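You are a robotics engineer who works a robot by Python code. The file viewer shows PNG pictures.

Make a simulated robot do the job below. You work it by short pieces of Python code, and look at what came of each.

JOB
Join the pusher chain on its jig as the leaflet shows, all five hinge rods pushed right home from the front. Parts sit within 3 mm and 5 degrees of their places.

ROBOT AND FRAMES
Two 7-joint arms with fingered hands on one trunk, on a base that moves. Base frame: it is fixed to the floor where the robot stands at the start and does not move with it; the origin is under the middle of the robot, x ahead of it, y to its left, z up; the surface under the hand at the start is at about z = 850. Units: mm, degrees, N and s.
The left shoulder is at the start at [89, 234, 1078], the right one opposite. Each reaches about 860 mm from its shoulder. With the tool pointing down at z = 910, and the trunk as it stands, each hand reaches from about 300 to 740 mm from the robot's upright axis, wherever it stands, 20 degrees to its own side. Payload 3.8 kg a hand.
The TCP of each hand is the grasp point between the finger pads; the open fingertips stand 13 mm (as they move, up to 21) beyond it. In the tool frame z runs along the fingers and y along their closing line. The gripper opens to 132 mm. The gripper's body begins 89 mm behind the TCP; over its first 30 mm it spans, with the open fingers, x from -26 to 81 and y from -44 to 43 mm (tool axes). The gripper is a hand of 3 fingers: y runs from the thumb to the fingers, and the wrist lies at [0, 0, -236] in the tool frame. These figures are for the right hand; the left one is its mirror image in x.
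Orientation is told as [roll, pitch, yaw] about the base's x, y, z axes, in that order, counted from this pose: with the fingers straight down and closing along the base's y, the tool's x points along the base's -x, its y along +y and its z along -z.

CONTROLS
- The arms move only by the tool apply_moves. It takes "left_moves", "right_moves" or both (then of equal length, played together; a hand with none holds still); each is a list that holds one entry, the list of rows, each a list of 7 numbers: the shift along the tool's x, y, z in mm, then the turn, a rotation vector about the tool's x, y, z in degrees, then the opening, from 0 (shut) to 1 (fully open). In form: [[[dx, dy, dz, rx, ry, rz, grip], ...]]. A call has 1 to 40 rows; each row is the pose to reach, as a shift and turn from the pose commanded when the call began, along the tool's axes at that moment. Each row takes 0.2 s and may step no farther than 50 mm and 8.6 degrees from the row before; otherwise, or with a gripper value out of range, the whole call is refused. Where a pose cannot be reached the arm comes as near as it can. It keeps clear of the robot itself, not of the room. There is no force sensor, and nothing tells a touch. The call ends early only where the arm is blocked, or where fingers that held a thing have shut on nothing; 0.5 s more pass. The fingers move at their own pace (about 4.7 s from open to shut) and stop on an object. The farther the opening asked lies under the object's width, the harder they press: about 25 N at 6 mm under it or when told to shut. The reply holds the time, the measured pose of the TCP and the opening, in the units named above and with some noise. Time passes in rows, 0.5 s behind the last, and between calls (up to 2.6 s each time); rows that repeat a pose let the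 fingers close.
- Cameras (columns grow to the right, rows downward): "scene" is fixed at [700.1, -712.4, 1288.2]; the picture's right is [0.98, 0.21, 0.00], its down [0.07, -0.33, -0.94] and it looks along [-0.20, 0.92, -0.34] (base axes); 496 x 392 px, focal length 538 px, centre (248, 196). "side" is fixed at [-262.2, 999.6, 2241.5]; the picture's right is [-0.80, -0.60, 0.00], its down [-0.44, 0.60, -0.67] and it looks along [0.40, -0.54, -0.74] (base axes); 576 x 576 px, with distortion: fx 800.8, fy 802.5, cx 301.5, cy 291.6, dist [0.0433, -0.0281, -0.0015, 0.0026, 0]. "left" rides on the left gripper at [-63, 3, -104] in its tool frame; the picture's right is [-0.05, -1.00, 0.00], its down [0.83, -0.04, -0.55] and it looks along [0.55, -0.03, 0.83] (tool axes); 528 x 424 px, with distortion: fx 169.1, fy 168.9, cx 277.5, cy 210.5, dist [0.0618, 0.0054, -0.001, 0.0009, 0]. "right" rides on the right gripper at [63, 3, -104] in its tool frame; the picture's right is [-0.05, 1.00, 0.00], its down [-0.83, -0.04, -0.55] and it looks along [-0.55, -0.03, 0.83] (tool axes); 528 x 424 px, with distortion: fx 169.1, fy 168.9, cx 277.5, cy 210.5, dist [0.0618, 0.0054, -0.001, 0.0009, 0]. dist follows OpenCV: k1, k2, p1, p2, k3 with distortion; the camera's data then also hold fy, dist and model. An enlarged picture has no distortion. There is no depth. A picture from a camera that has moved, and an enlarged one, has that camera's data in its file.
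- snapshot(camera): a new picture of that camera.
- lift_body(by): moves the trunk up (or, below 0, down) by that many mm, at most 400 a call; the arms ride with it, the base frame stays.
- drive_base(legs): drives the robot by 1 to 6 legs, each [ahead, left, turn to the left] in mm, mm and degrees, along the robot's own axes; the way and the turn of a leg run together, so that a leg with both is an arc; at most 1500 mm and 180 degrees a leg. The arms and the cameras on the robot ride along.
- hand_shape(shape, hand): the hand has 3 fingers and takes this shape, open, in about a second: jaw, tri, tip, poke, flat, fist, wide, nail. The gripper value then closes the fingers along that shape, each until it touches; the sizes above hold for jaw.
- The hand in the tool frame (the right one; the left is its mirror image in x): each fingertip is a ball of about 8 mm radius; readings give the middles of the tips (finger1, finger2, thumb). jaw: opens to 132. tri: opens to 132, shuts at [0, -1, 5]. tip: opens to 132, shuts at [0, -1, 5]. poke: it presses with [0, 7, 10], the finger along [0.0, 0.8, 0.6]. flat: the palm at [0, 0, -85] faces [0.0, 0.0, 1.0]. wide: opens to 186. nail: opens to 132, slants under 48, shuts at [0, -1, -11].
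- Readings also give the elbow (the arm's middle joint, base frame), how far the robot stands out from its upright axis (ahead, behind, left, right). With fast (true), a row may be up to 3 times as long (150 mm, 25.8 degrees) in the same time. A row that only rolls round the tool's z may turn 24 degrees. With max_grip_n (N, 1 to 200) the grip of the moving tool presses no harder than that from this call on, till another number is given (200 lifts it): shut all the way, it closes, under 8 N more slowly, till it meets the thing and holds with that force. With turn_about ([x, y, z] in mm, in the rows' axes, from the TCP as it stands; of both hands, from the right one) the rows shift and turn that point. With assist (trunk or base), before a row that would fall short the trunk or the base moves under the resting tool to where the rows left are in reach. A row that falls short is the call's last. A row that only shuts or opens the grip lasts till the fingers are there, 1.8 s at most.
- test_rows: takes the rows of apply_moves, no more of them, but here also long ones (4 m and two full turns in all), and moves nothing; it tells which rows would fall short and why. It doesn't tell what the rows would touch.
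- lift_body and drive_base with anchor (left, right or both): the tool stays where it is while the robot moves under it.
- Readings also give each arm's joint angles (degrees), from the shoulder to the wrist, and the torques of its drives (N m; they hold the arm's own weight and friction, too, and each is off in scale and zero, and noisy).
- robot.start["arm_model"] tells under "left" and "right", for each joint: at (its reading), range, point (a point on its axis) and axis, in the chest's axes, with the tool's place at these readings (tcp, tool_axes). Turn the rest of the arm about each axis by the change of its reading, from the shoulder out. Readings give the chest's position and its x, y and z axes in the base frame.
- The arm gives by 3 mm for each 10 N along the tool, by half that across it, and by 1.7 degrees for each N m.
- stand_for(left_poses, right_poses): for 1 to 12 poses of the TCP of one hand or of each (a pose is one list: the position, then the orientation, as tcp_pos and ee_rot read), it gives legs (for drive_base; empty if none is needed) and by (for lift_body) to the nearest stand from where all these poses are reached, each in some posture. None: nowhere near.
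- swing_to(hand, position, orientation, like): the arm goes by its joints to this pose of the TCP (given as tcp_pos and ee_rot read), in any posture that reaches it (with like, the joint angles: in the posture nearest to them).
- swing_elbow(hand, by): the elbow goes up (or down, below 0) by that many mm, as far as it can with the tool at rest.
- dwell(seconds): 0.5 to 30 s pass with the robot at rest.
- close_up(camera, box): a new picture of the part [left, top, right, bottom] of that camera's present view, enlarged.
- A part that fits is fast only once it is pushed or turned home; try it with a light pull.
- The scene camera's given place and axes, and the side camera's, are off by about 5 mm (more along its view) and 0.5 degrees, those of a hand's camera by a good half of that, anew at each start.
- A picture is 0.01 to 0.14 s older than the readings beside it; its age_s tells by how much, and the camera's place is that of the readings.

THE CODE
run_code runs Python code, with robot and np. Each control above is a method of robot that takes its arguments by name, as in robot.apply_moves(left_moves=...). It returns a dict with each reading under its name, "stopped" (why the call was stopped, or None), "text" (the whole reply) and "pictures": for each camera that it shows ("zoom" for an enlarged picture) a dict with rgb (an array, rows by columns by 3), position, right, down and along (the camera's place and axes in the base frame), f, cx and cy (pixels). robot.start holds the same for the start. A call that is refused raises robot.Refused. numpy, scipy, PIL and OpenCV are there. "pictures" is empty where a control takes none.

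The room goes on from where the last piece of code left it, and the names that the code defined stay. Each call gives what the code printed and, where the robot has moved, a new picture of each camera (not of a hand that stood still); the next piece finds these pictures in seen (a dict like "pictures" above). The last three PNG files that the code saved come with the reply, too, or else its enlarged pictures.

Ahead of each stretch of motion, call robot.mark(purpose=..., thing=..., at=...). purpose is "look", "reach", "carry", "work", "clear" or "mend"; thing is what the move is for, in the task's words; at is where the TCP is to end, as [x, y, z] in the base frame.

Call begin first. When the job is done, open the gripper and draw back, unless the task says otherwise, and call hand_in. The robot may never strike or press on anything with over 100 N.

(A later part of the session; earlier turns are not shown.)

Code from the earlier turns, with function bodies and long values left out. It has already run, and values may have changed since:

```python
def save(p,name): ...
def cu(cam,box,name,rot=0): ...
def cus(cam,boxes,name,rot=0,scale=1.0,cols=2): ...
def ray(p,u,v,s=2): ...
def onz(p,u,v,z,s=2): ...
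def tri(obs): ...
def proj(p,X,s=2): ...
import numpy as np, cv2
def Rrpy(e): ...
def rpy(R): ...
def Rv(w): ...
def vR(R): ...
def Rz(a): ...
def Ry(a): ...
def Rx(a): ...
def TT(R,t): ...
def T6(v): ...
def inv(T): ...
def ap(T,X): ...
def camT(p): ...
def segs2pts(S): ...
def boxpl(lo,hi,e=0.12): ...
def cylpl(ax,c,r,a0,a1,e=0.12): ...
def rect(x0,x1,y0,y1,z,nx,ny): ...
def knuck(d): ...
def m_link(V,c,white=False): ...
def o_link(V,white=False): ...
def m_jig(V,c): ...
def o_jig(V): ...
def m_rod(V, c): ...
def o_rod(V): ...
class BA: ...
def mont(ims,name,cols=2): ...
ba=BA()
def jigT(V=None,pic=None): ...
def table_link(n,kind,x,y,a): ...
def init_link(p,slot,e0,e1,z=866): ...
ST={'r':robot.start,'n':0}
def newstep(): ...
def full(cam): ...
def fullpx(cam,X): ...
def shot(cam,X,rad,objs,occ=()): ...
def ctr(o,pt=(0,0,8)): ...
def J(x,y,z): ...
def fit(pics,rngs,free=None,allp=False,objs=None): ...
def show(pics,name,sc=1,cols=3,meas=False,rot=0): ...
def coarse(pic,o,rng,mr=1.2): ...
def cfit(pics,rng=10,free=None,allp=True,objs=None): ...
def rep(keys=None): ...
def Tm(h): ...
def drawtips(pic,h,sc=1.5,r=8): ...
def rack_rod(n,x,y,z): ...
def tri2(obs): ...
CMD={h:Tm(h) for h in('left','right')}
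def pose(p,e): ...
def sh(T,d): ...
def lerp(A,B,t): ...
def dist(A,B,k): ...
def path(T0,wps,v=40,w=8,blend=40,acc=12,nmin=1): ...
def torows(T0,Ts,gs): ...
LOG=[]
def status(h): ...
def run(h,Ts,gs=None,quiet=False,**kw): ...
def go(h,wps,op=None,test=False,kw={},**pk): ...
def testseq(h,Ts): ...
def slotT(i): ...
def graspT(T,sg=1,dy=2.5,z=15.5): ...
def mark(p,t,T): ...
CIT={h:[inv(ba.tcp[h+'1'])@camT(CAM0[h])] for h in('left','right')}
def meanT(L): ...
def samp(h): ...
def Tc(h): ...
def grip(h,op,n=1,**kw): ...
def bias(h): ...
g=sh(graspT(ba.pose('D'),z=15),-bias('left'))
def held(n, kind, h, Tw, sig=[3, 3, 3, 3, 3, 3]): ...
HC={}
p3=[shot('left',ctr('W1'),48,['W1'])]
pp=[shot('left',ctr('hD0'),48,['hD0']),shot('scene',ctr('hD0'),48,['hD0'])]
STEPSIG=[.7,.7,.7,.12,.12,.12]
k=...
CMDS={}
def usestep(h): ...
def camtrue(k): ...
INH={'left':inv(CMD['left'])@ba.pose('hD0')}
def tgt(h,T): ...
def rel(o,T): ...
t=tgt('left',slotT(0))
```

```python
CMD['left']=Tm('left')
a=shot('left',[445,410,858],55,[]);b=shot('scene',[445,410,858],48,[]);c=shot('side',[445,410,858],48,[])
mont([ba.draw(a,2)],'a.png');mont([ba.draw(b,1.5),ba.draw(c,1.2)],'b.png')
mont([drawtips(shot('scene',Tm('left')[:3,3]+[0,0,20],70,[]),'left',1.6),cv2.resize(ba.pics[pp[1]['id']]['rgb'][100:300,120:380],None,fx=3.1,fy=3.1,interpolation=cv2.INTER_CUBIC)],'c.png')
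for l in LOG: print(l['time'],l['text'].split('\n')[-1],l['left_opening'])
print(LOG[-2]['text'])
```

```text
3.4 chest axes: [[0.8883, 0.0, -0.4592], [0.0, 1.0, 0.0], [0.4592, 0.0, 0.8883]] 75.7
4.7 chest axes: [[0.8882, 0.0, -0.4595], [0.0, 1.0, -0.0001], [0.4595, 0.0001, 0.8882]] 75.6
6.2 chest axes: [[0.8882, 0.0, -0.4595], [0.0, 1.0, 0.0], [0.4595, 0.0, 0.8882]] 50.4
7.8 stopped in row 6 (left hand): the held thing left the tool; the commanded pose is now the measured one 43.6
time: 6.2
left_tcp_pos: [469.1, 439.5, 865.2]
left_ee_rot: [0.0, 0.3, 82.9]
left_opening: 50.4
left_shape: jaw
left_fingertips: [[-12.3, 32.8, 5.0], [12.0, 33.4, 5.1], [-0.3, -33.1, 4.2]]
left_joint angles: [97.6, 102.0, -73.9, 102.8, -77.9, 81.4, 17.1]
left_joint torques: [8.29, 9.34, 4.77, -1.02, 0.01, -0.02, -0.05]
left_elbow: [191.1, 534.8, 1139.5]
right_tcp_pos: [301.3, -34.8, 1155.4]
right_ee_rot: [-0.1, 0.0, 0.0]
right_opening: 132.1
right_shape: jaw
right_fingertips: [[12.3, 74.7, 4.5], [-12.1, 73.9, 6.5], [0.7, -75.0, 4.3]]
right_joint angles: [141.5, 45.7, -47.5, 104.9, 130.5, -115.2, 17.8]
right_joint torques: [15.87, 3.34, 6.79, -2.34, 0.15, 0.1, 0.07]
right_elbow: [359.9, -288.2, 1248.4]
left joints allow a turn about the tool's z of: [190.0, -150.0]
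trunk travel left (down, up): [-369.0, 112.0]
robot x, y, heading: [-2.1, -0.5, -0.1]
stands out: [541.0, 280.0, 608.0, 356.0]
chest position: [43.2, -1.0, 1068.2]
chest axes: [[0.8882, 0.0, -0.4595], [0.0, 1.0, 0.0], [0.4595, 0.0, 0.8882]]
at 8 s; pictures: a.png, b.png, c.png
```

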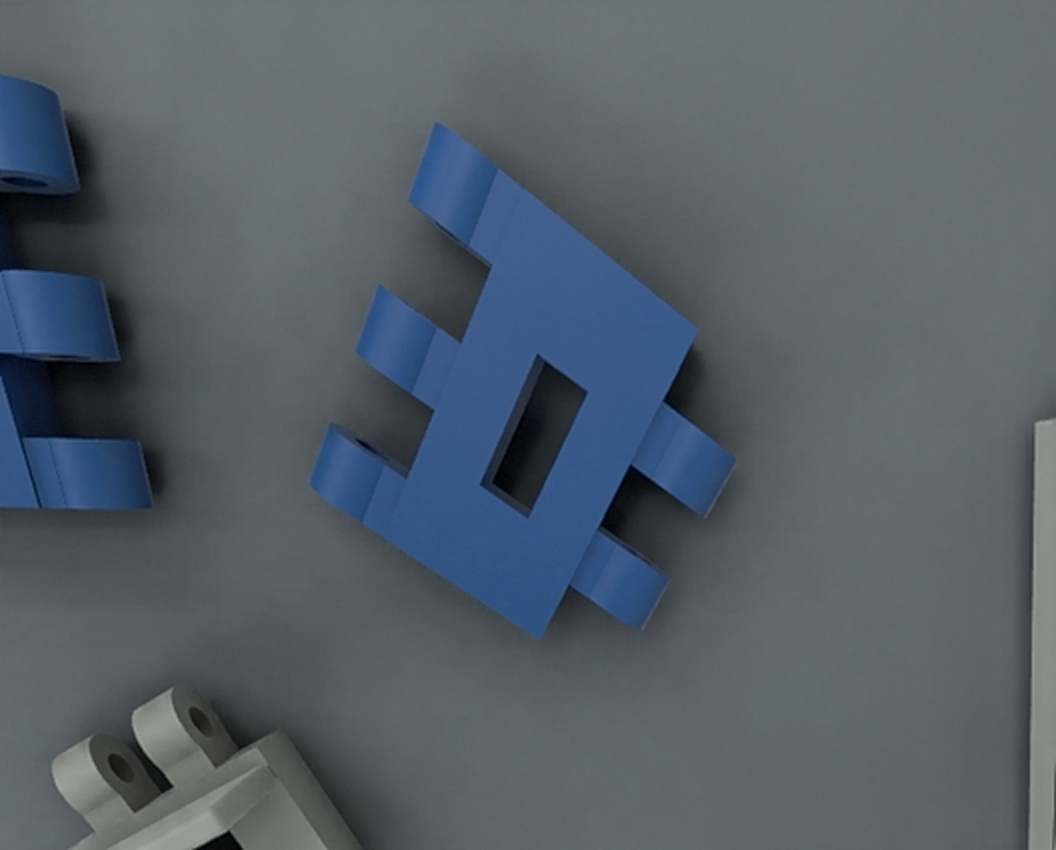

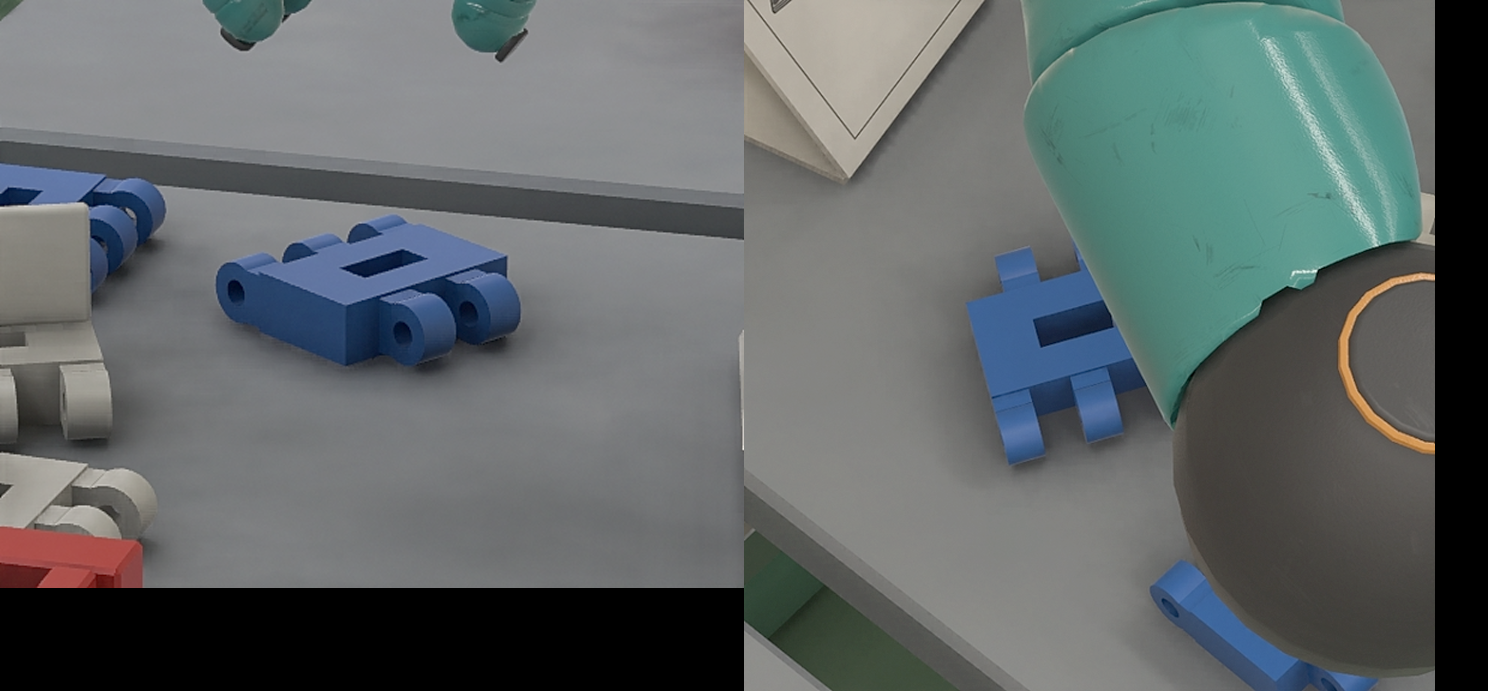

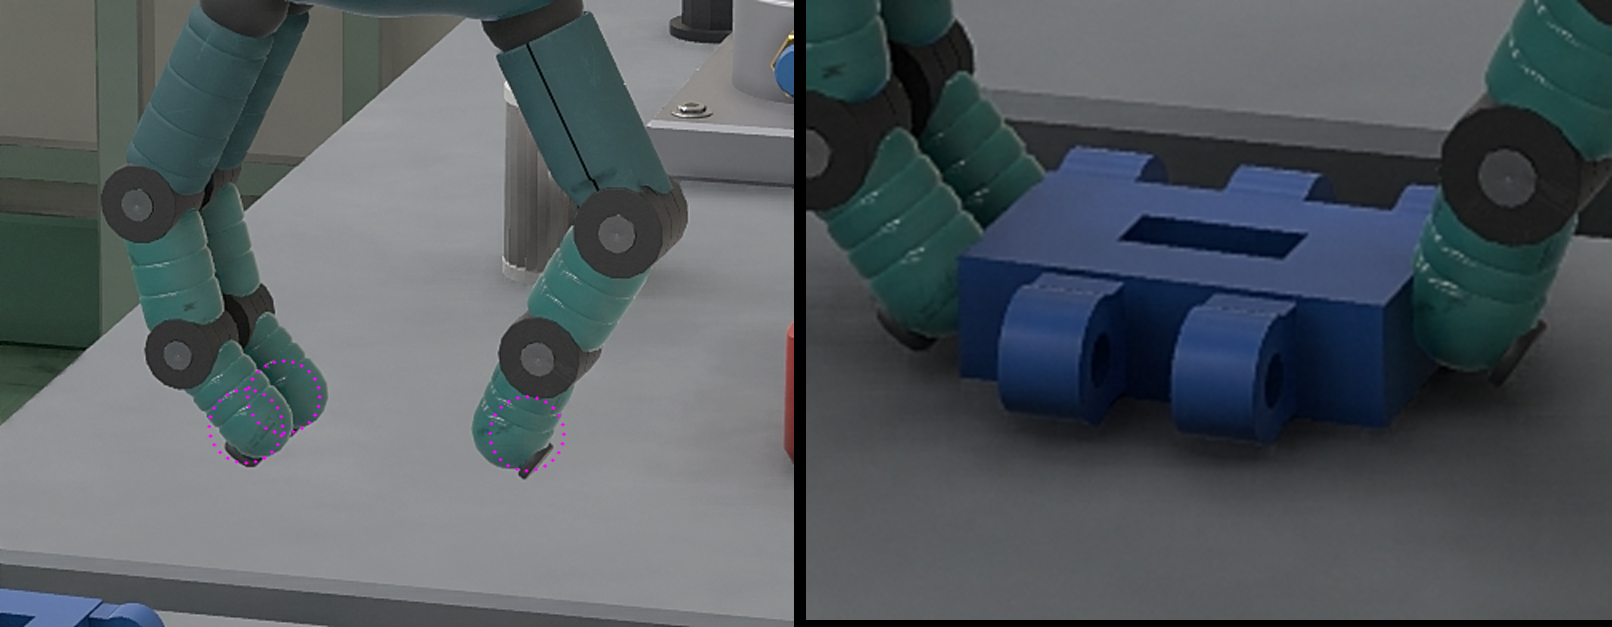

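```python
def onz2(pic,u,v,z,sc=2):
    o,d=ba.ray(pic,u,v,sc);return o+d*(z-o[2])/d[2]
c0=(onz2(a,538,354,866)+onz2(a,529,518,866))/2;d=onz2(a,697,329,866)-onz2(a,539,639,866)
table_link('D2','link',c0[0],c0[1],np.degrees(np.arctan2(d[1],d[0])))
a['objs']=['D2'];b['objs']=['D2']
ex=[shot('left',ctr('C'),48,['C']),shot('left',ctr('A'),48,['A']),shot('left',J(0,100,0),60,['jig'])]
cfit([a,b]+ex,4)
rep(['c_left','c_right','ld','jig','D2','C','W2']+[k for k in ba.V if k[:4]=='left'])
show([a,b]+ex,'a.png')
g=graspT(ba.pose('D2'),dy=0,z=15)
for nm,pts in (('W2',[(-27.7,-16.4,16),(-27.7,-13.5,46),(-27.7,-8,46),(-27.7,33,8),(-16.5,-33,8)]),('C',[(27.7,33,8),(-27.7,33,8)])):
    print(nm,ap(inv(g)@ba.pose(nm),pts))
```

```text
[[(array([0., 0.]), 148)], [(array([ 1.1, -1.1]), 171)], [(array([0. , 2.8]), 148)], [(array([0. , 1.2]), 172)], [(array([0. , 1.1]), 177)]]
n [[148], [167], [146], [172], [179]] med 0.26955926388921914
c_left [ 3.01 -1.4   2.54 -0.2  -0.13 -0.02] +- [0.63 0.55 0.56 0.06 0.09 0.11]
c_right [ 2.15 -3.38 -1.8   0.09  0.15 -0.07] +- [1.01 1.01 0.99 0.11 0.12 0.14]
ld [27.7  16.37 16.18 10.94  4.92  8.   25.02 17.17  5.28  5.94 16.5   3.35] +- [0.04 0.03 0.04 0.02 0.02 0.02 0.04 0.03 0.02 0.02 0.03 0.03]
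jig [441.69 -56.71 899.62  -2.09] +- [0.99 0.82 0.22 0.12]
D2 [449.35 410.4   55.23] +- [0.58 0.59 0.13]
C [344.05 433.88 -94.2 ] +- [0.6  0.59 0.12]
W2 [ 366.61  335.4  -157.45] +- [0.57 0.57 0.13]
left1 [-0.18 -0.02 -0.27 -0.06 -0.01  0.07] +- [0.65 0.65 0.4  0.06 0.06 0.06]
left2 [ 1.16 -0.9   0.11 -0.04  0.03 -0.05] +- [0.41 0.41 0.36 0.07 0.06 0.06]
left4 [ 0.14  1.31  0.47 -0.03 -0.   -0.04] +- [0.42 0.41 0.37 0.07 0.07 0.06]
left5 [-1.12 -0.75  0.05  0.1   0.03  0.04] +- [0.41 0.41 0.35 0.07 0.06 0.06]
W2 [[-24.04  76.61  -1.  ]
 [-21.6   78.18 -31.  ]
 [-16.97  81.15 -31.  ]
 [ 17.53 103.29   7.  ]
 [-44.06  77.07   7.  ]]
C [[-57.39  47.82   7.  ]
 [-85.56   0.11   7.  ]]
at 8 s; pictures: a.png
```

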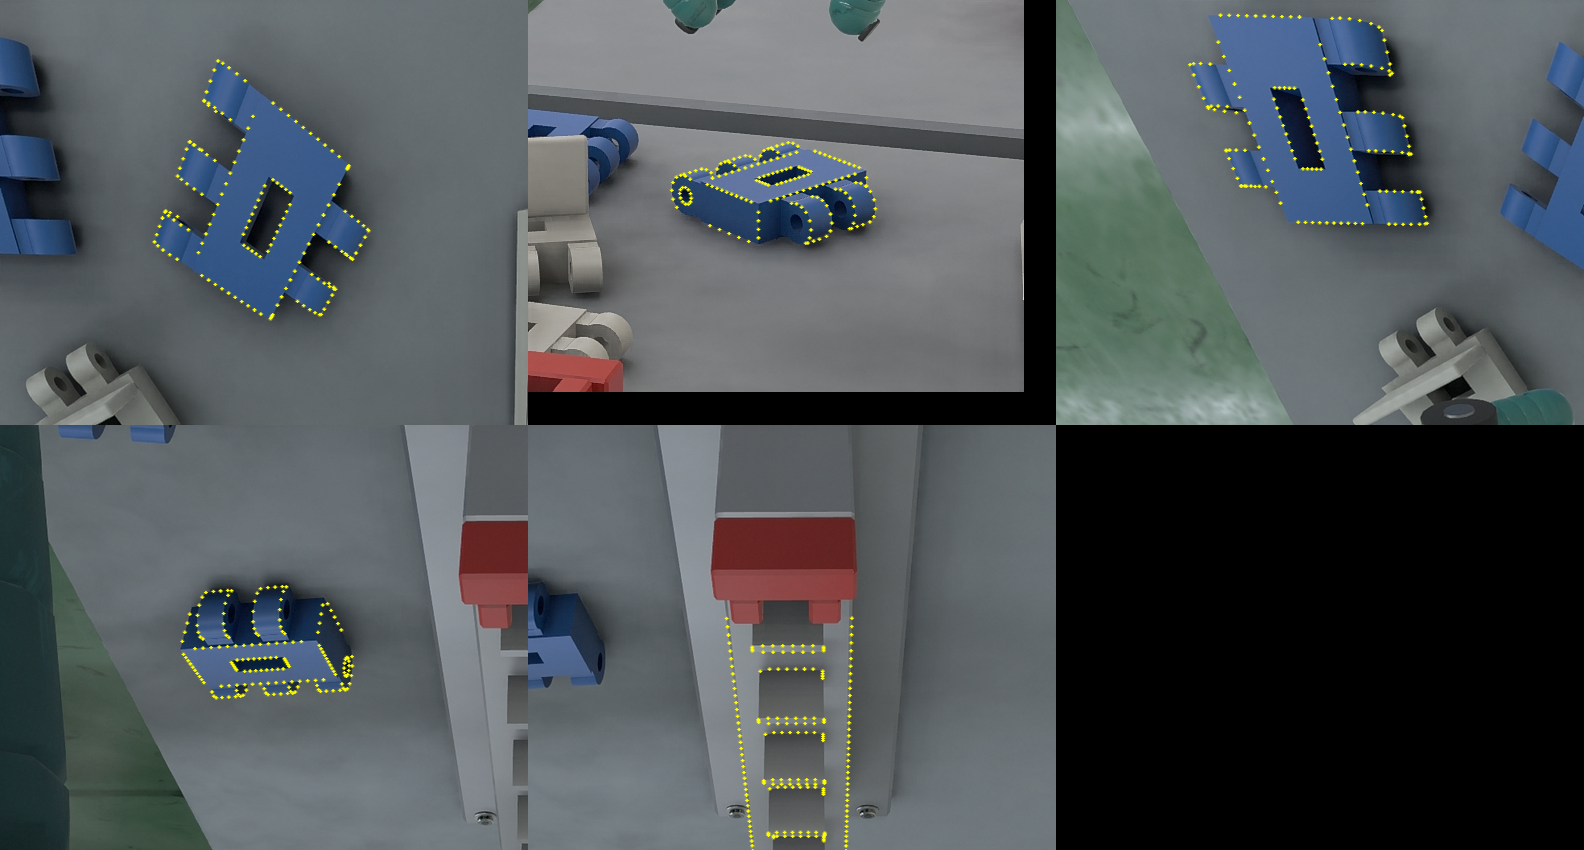

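```python
for p in ba.pics:
    if p['step'] and p['step'] not in HC: HC[p['step']]=p['T']
def used(h): return [k for k in HC if k.startswith(h) and any(B['pic']['step']==k and B['o'][0]!='h' for B in ba.blocks.values())]
def HE(h): return meanT([inv(ba.tcp[k])@camtrue(k) for k in used(h)])
def Tt(h): return camtrue(usestep(h))@inv(HE(h))
for k in used('left'): print(k,(inv(ba.tcp[k])@camtrue(k))[:3,3])
print(Tt('left')[:3,3],Tm('left')[:3,3])
g=graspT(ba.pose('D2'),dy=0,z=15)
mark('mend','blue chain link',g)
go('left',[sh(g,[0,0,85]),sh(g,[0,0,25])],op=72)
def look(h,objs,rng=4,name='a.png',rad=48):
    ps=[shot(h,ctr(o) if isinstance(o,str) else J(0,o,0),rad if isinstance(o,str) else 60,[o if isinstance(o,str) else 'jig'],[q for q in PL if q!=o]) for o in objs]
    k=ST['steps'][h];cfit(ps,rng,[k],allp=False);rep([k])
    print('true-cmd',Tt(h)[:3,3]-CMD[h][:3,3],vR(Tt(h)[:3,:3]@CMD[h][:3,:3].T))
    if name: show(ps,name)
    return ps
look('left',['D2']);
print(inv(g)@Tt('left'))
```

```text
left4 [ -61.14    1.06 -101.96]
left5 [ -62.22    0.82 -101.4 ]
left1 [ -62.27    1.28 -102.3 ]
left2 [ -61.83    1.05 -101.71]
[461.81 345.09 958.47] [461.4 344.8 958.9]
t 10.6 left [448.8, 409.3, 890.3] [0.0, 0.0, 145.2] open 71.1 err [-0.55 -1.1   0.28] [0.   0.   0.03] 
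  q [99.6, 103.8, -70.9, 110.1, -76.8, 84.7, 85.9] elb [178.1, 536.3, 1147.4] chest [42.9, -0.3, 1067.4] 
  tips [[-11.7, 43.8, 5.3], [12.1, 43.3, 4.5], [-0.4, -44.0, 3.7]] tq [7.2, 9.04, 4.58, -1.12, -0.03, -0.09, -0.09]
Traceback (most recent call last):
  File "code21", line 18, in <module>
    look('left',['D2']);
    ~~~~^^^^^^^^^^^^^^^
  File "code21", line 13, in look
    ps=[shot(h,ctr(o) if isinstance(o,str) else J(0,o,0),rad if isinstance(o,str) else 60,[o if isinstance(o,str) else 'jig'],[q for q in PL if q!=o]) for o in objs]
                                                                                                                                          ^^
NameError: name 'PL' is not defined
at 11 s; pictures: scene, left, side
```

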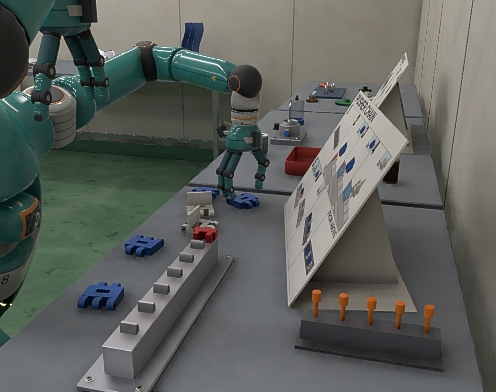

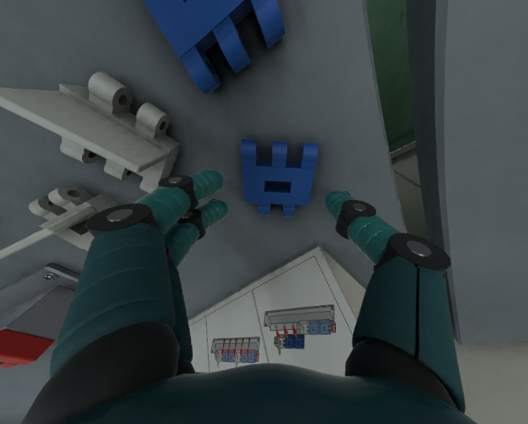

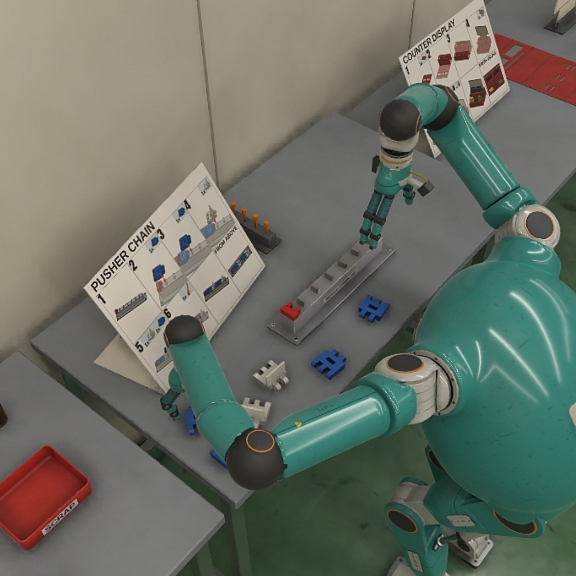

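```python
PL=[]
def repri():
    for h in('left','right'):
        ks=[k for k in HC if k.startswith(h) and k in ba.V]
        M=meanT([inv(ba.tcp[k])@HC[k] for k in ks])
        for k in ks:
            D=M@inv(inv(ba.tcp[k])@HC[k])
            ba.pri[k]=(.6*np.r_[D[:3,3],vR(D[:3,:3])],np.array([.45,.45,.45,.08,.08,.08]))
look('left',['D2']);repri();ba.solve()
rep(['c_left','c_right','jig','D2']+[k for k in ba.V if k[:4]=='left'])
g=graspT(ba.pose('D2'),dy=0,z=15)
print(inv(g)@Tt('left'))
```

```text
[[(array([ 0.3, -2.9]), 145)]]
n [[148]] med 0.21726367319120507
left6 [ 3.77  0.12  0.63 -0.02  0.   -0.06] +- [0.06 0.06 0.1  0.11 0.1  0.05]
true-cmd [-0.21 -1.82 -0.22] [-0.07  0.09  0.01]
c_left [ 2.27 -0.94  3.25 -0.21 -0.12 -0.03] +- [0.35 0.32 0.39 0.04 0.07 0.1 ]
c_right [ 2.58 -4.32 -2.07  0.1   0.15 -0.08] +- [0.79 0.83 0.83 0.08 0.1  0.11]
jig [440.8  -56.31 899.58  -2.09] +- [0.85 0.62 0.21 0.11]
D2 [448.41 410.44  55.21] +- [0.3  0.3  0.12]
left1 [-0.08 -0.56 -0.32 -0.06 -0.02  0.08] +- [0.38 0.38 0.28 0.05 0.05 0.04]
left2 [ 0.48 -0.63 -0.09 -0.04  0.02 -0.05] +- [0.24 0.24 0.22 0.05 0.04 0.04]
left4 [-0.61  1.6   0.26 -0.04 -0.   -0.04] +- [0.26 0.24 0.24 0.06 0.05 0.04]
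left5 [-1.91 -0.5  -0.11  0.08  0.02  0.05] +- [0.23 0.24 0.22 0.05 0.04 0.04]
left6 [ 2.18 -0.03  0.42  0.05  0.01 -0.03] +- [0.34 0.34 0.23 0.08 0.07 0.06]
[[  1.     0.    -0.     0.81]
 [ -0.     1.     0.     0.95]
 [  0.    -0.     1.   -24.81]
 [  0.     0.     0.     1.  ]]
at 11 s; pictures: a.png
```

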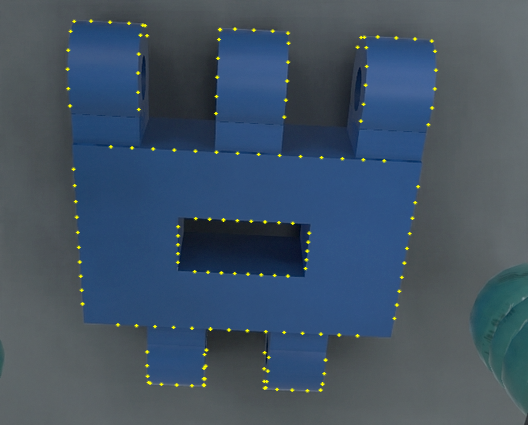

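```python
STEPSIG=[1.3,1.3,1.3,.12,.12,.12]
def repri():
    for h in('left','right'):
        ks=[k for k in HC if k.startswith(h) and k in ba.V]
        M=meanT([inv(ba.tcp[k])@HC[k] for k in ks])
        for k in ks:
            D=M@inv(inv(ba.tcp[k])@HC[k])
            ba.pri[k]=(np.r_[.88*D[:3,3],.5*vR(D[:3,:3])],np.array([.5,.5,.5,.08,.08,.08]))
def corr(h,G,gain=1.):
    # command that brings the true tool to G
    T=Tt(h);return TT(Rv(gain*vR(CMD[h][:3,:3]@T[:3,:3].T))@G[:3,:3],G[:3,3]+gain*(CMD[h][:3,3]-T[:3,3]))
repri();ba.solve()
g=corr('left',graspT(ba.pose('D2'),dy=0,z=14.5),.6)
mark('mend','blue chain link',g)
go('left',[g],v=16,acc=8)
grip('left',0,2,max_grip_n=8)
def inhand(h,n,kind,Tw):
    held(n,kind,h,Tw);a=shot(h,ctr(n),48,[n]);cfit([a],5,[n],allp=False)
    E=pose([0,0,0],[0,0,90])@inv(Tt(h))@ba.pose(n);print(n,'in tool (link axes)',E[:3,3],vR(E[:3,:3]))
    INH[h]=inv(Tt(h))@ba.pose(n);return a
a=inhand('left','hD1','link',ba.pose('D2'))
mark('carry','blue chain link',tgt('left',slotT(0)))
go('left',[sh(CMD['left'],[0,0,16])],v=8,acc=6)
b=inhand('left','hD2','link',Tt('left')@INH['left'])
c=shot('scene',ctr('hD2'),48,['hD2'])
show([a,b,c],'a.png')
```

```text
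t 11.9 left [448.8, 410.3, 865.0] [0.0, 0.0, 145.2] open 71.1 err [-0.2  -1.02  0.35] [-0.04 -0.02  0.03] 
  q [96.8, 103.4, -72.1, 110.6, -78.5, 80.9, 86.0] elb [180.0, 536.6, 1144.8] chest [42.8, -0.3, 1067.4] 
  tips [[-11.7, 43.8, 5.3], [12.1, 43.3, 4.5], [-0.4, -44.0, 3.7]] tq [7.24, 8.69, 4.41, -1.15, -0.06, -0.07, -0.05]
t 13.4 left [448.9, 410.4, 864.9] [0.0, 0.0, 145.2] open 51.1 err [-0.1  -0.92  0.25] [-0.04 -0.02  0.03] 
  q [96.8, 103.4, -72.1, 110.6, -78.5, 80.9, 86.0] elb [180.0, 536.6, 1144.8] chest [42.9, -0.3, 1067.4] 
  tips [[-11.4, 34.2, 4.9], [12.6, 34.6, 5.3], [0.0, -34.2, 5.0]] tq [7.37, 9.23, 4.63, -0.96, 0.01, -0.05, -0.05]
[[(array([ 0. , -0.5]), 132)]]
n [[133]] med 0.27222525377925866
hD1 in tool (link axes) [ -0.22  -0.1  -14.31] [-0.32  0.2   0.05]
t 14.5 left [448.2, 409.7, 879.7] [0.0, 0.0, 145.2] open 50.9 err [-0.8  -1.62 -0.95] [-0.04 -0.02  0.03] 
  q [97.9, 103.8, -70.8, 110.3, -77.4, 83.2, 85.8] elb [178.2, 538.8, 1145.6] chest [42.9, -0.3, 1067.4] 
  tips [[-11.4, 34.2, 4.9], [12.6, 34.6, 5.3], [0.0, -34.2, 5.0]] tq [7.92, 9.39, 4.7, -1.33, 0.09, 0.03, -0.06]
[[(array([0., 0.]), 133)]]
n [[132]] med 0.28262359137430126
hD2 in tool (link axes) [ -0.21  -0.04 -14.46] [ 0.09 -0.12  0.14]
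at 15 s; pictures: scene, left, side, a.png
```

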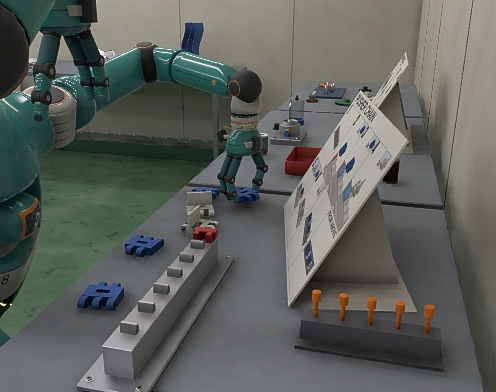

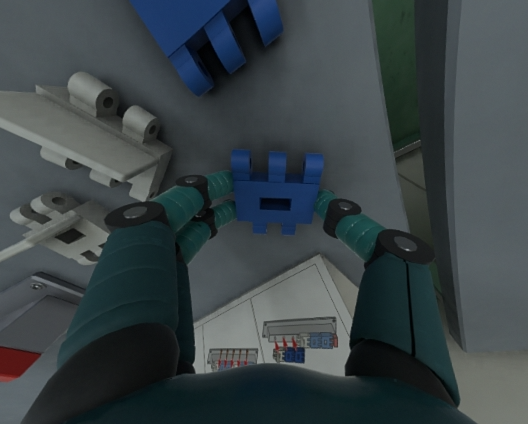

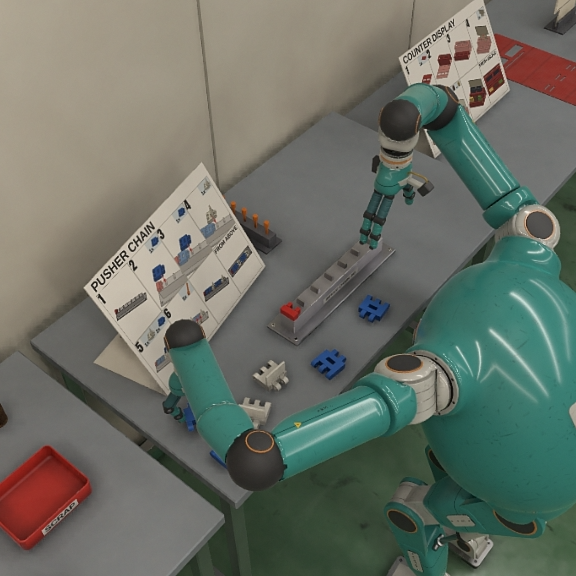

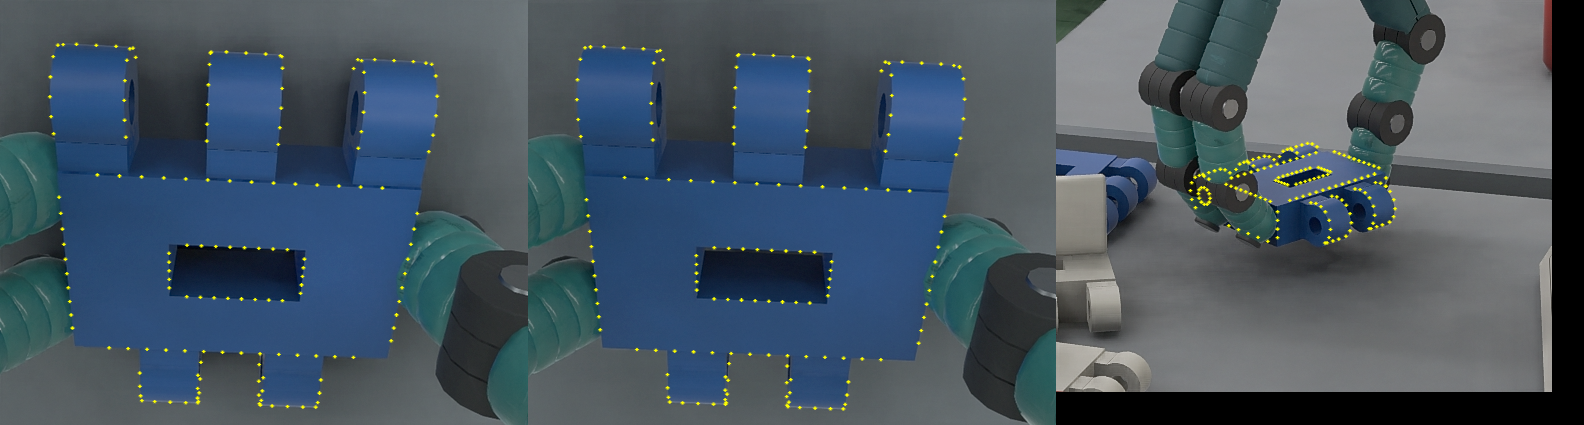

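```python
def measure_link(h,n,kind,i,extra=(),rng=5,sc=True):
    k=usestep(h);repri();ba.V[k]=ba.pri[k][0].copy()
    held(n,kind,h,Tt(h)@INH[h])
    a=shot(h,ctr(n),48,[n],['jig']+PL)
    y=(2.5-i)*50
    b=[shot(h,J(0,max(y-70,-115),0),60,['jig'],[n]+PL)] if i<4 else []
    c=[shot('scene',ctr(n,(0,0,0)),48,[n,'jig'],PL)] if sc else []
    ex=[shot(h,ctr(o),48,[o],[n]+[q for q in PL if q!=o]) for o in extra]
    cfit(b+ex,rng,[k],allp=False)
    cfit([a],rng,[n],allp=False)
    print('hand cam only',rel(n,slotT(i)))
    fit([a]+b+c+ex,[1,.6],[n,k]);rep([n,k])
    INH[h]=inv(Tt(h))@ba.pose(n)
    print('rel to slot',rel(n,slotT(i)),'true-cmd',Tt(h)[:3,3]-CMD[h][:3,3])
    show([a]+b+c+ex,'a.png',1);return [a]+b+c+ex
t=tgt('left',slotT(0))
mark('carry','blue chain link',t)
go('left',[sh(CMD['left'],[0,0,75]),sh(t,[0,0,60]),sh(t,[0,0,24])],v=32,acc=8)
pp=measure_link('left','hD3','link',0,['A'])
```

```text
t 18.4 left [445.4, 68.4, 938.2] [0.2, 0.3, 87.8] open 50.9 err [-0.55 -0.29  0.15] [-0.08  0.21 -0.01] 
  q [120.0, 55.1, -68.9, 110.1, -76.5, 95.2, 80.9] elb [381.5, 356.7, 1140.8] chest [43.0, -0.3, 1067.1] 
  tips [[-11.4, 34.2, 4.9], [11.7, 33.0, 4.9], [0.0, -34.2, 5.0]] tq [13.75, 6.05, 4.77, -0.8, -0.05, -0.03, -0.01]
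[[(array([-1.2, -1.2]), 49)], [(array([-1. , -1.2]), 54)]]
n [[50], [54]] med 0.16981406451772596
[[(array([0., 0.]), 131)]]
n [[131]] med 0.1867267837341755
hand cam only [ 0.43 -1.36 24.76 -0.07  0.12  0.12]
n [[131], [50], [127, 73], [54]] med 0.22461007118547777
hD3 [ 0.03 -0.   -0.07  0.13  0.01 -0.01] +- [0.03 0.06 0.09 0.09 0.12 0.05]
left10 [ 0.2  -1.3  -0.35  0.05 -0.03  0.02] +- [0.11 0.05 0.09 0.04 0.05 0.03]
rel to slot [ 0.46 -1.16 24.99 -0.17  0.12  0.12] true-cmd [ 0.26 -0.97  0.9 ]
at 18 s; pictures: scene, left, side, a.png
```

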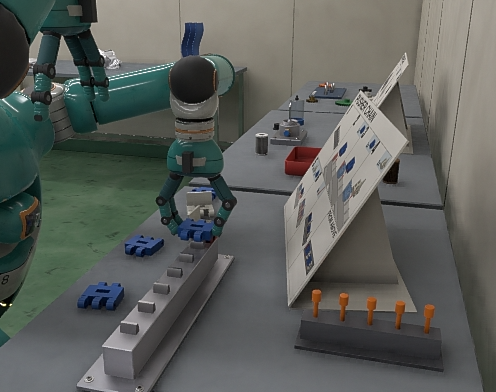

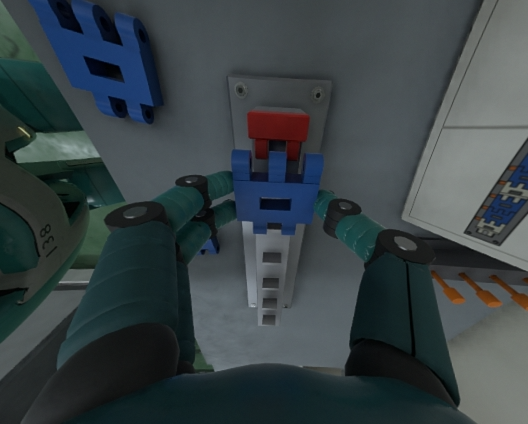

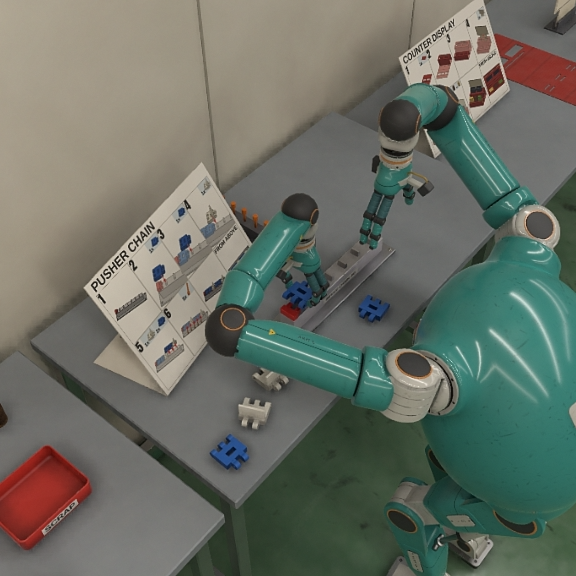

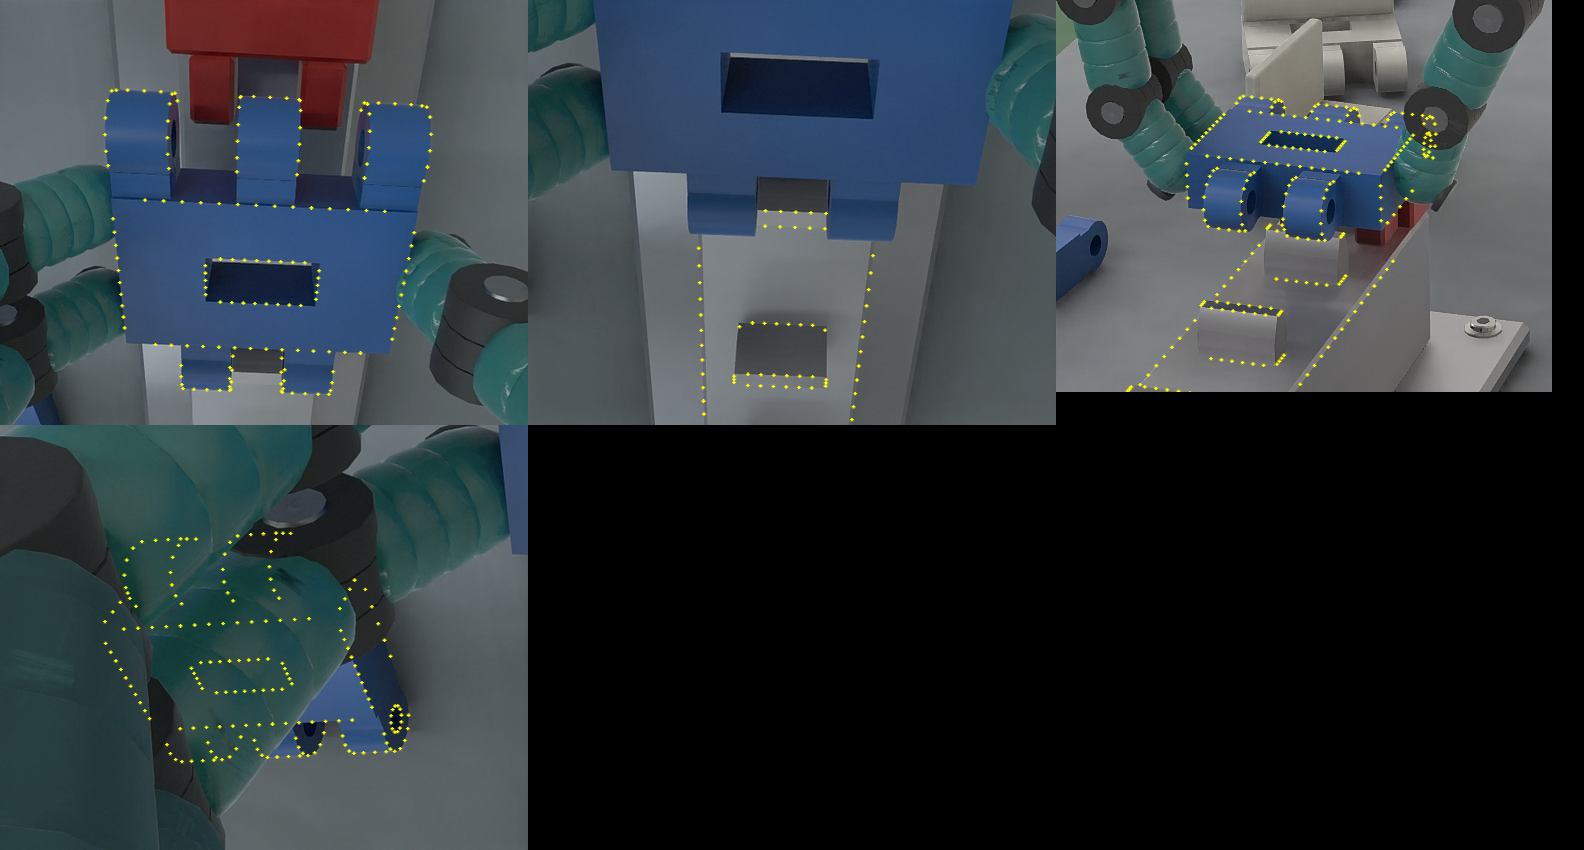

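```python
ba.blocks.pop((pp[-1]['id'],'A'),None)
e=[shot('left',ctr('B'),48,['B']),shot('left',J(0,-40,0),60,['jig'],['hD3'])]
fit(pp[:3]+e,[1,.6],None,True)
print(rel('hD3',slotT(0)));rep(['jig','jd','c_left'])
def bring(h,n,G):
    # command that brings the held thing n to pose G
    return G@inv(ba.pose(n))@CMD[h]
mark('carry','blue chain link',bring('left','hD3',slotT(0)))
go('left',[bring('left','hD3',sh(slotT(0),[0,0,18]))],v=5,acc=5)
pp=measure_link('left','hD4','link',0,['B'])
```

```text
n [[130], [50], [127, 73], [178], [136]] med 0.2684308508125623
[ 0.48 -1.41 24.94 -0.14  0.1   0.1 ]
jig [440.31 -55.86 899.58  -2.18] +- [0.59 0.52 0.21 0.07]
jd [  50.01   10.59    4.19    2.03   13.55   20.   -157.89  170.16   10.75] +- [0.05 0.04 0.05 0.02 0.04 0.03 0.2  3.   0.03]
c_left [ 2.34 -0.81  3.43 -0.21 -0.15  0.06] +- [0.33 0.33 0.35 0.04 0.06 0.07]
t 19.3 left [445.0, 69.8, 932.0] [0.2, 0.3, 87.8] open 50.9 err [-0.5  -0.28  0.89] [-0.18  0.35 -0.11] 
  q [119.3, 55.3, -69.2, 110.4, -77.3, 94.7, 80.8] elb [382.6, 362.0, 1136.4] chest [42.9, -0.3, 1067.1] 
  tips [[-11.4, 34.2, 4.9], [11.7, 33.0, 4.9], [0.0, -34.2, 5.0]] tq [13.35, 6.24, 4.6, -0.65, -0.05, -0.06, -0.06]
[[(array([-1.6, -0.2]), 72)], [(array([-1.6, -0.3]), 178)]]
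n [[72], [178]] med 0.16392825490359947
[[(array([-0.2,  0. ]), 128)]]
n [[128]] med 0.22677292803994692
hand cam only [ 1.33  0.25 17.93 -0.04  0.06  0.11]
n [[128], [69], [129, 83], [178]] med 0.18255854238963964
hD4 [-0.14 -0.04 -0.04  0.03 -0.06 -0.1 ] +- [0.03 0.04 0.06 0.09 0.12 0.05]
left11 [-0.28 -0.69 -0.57  0.02  0.07 -0.04] +- [0.08 0.04 0.05 0.03 0.04 0.02]
rel to slot [ 1.32  0.36 18.06 -0.1  -0.04  0.15] true-cmd [ 0.87 -0.41  0.93]
at 19 s; pictures: scene, left, side, a.png
```

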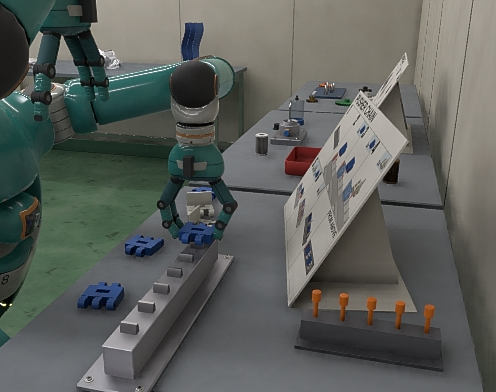

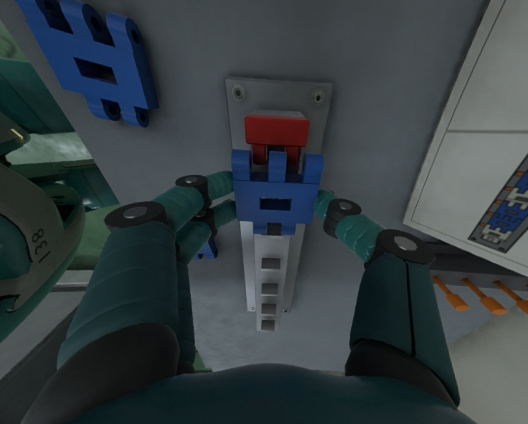

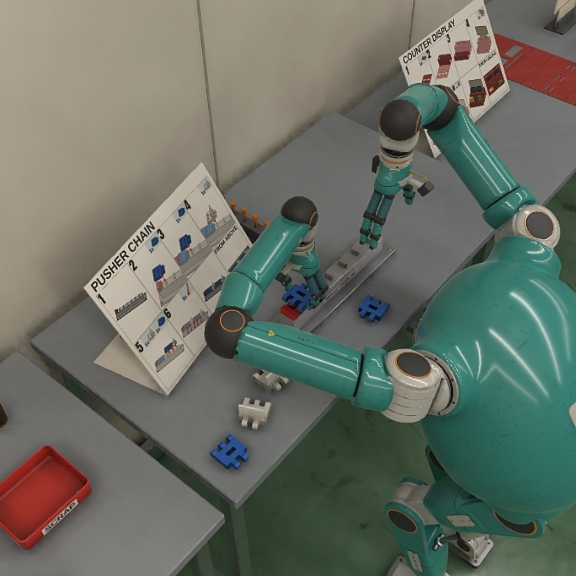

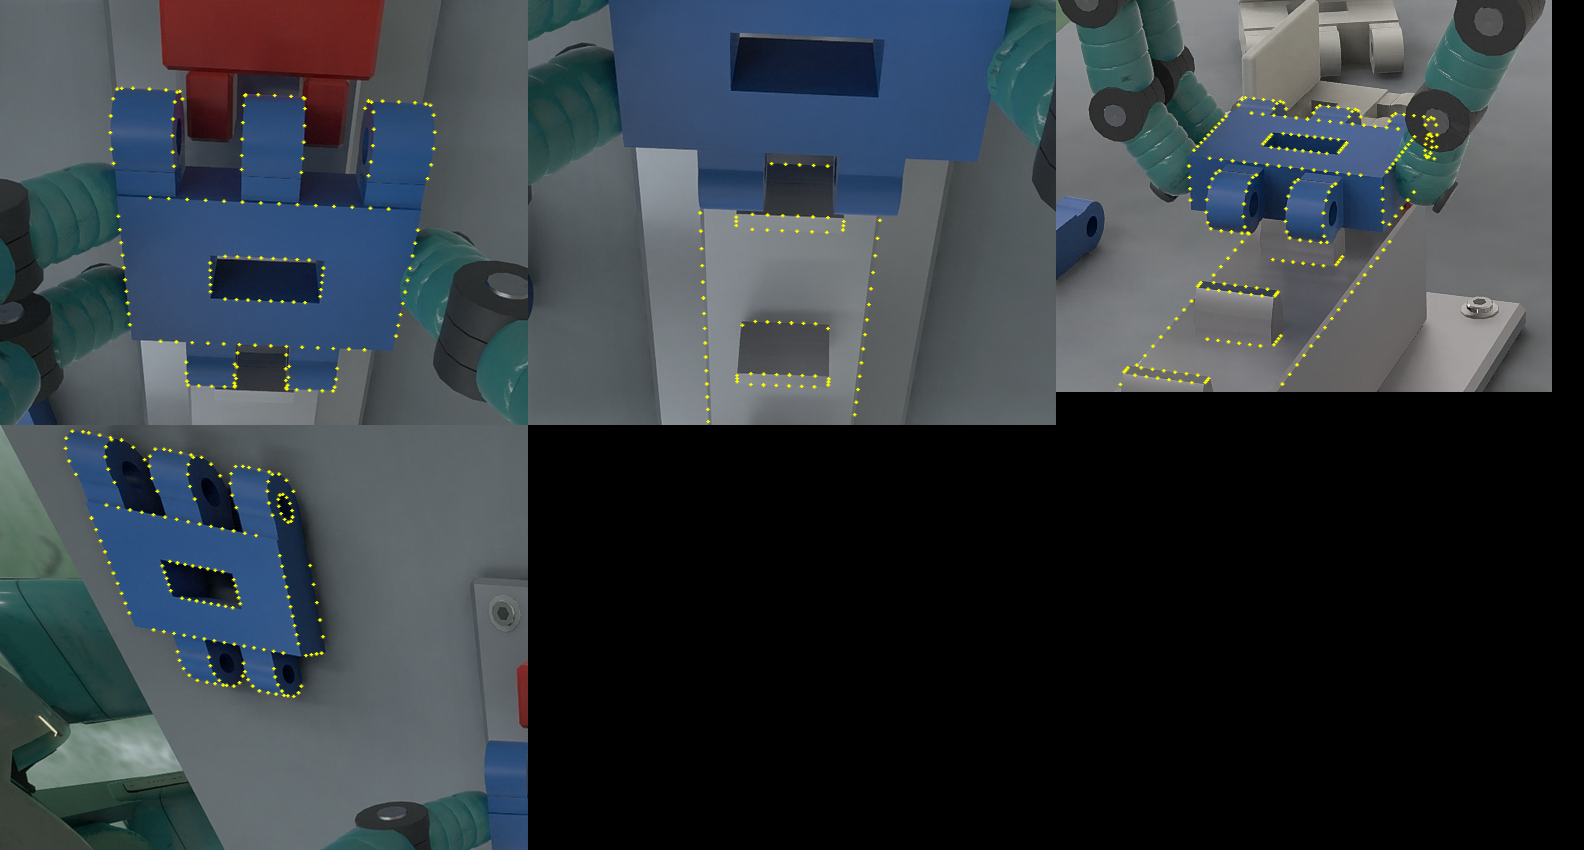

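```python
go('left',[bring('left','hD4',sh(slotT(0),[0,0,14.8]))],v=3,acc=3)
pp=measure_link('left','hD5','link',0,['B'])
```

```text
t 20.1 left [444.1, 69.6, 927.6] [0.0, -0.1, 87.6] open 50.9 err [-0.08 -0.16 -0.25] [ 0.06  0.05 -0.07] 
  q [119.1, 55.0, -69.5, 111.0, -77.8, 94.6, 81.1] elb [384.1, 361.1, 1130.4] chest [43.8, -0.1, 1067.8] 
  tips [[-11.4, 34.2, 4.9], [11.7, 33.0, 4.9], [0.0, -34.2, 5.0]] tq [13.76, 5.98, 4.87, -0.63, 0.06, -0.02, -0.03]
[[(array([-0.9, -3.7]), 65)], [(array([-1.3, -0.7]), 176)]]
n [[70], [176]] med 0.15441037515615802
[[(array([0., 0.]), 131)]]
n [[132]] med 0.18978941499552512
hand cam only [-0.05 -0.18 13.06  0.32 -0.17 -0.17]
n [[132], [71], [129, 82], [176]] med 0.17043649476103373
hD5 [ 0.   -0.06 -0.13 -0.02  0.04  0.01] +- [0.03 0.04 0.06 0.09 0.11 0.05]
left12 [ 0.53 -0.12  0.41 -0.01 -0.01  0.02] +- [0.08 0.04 0.05 0.03 0.04 0.02]
rel to slot [-0.04 -0.2  13.02  0.28 -0.12 -0.17] true-cmd [ 0.67 -0.57 -0.66]
at 20 s; pictures: scene, left, side, a.png
```

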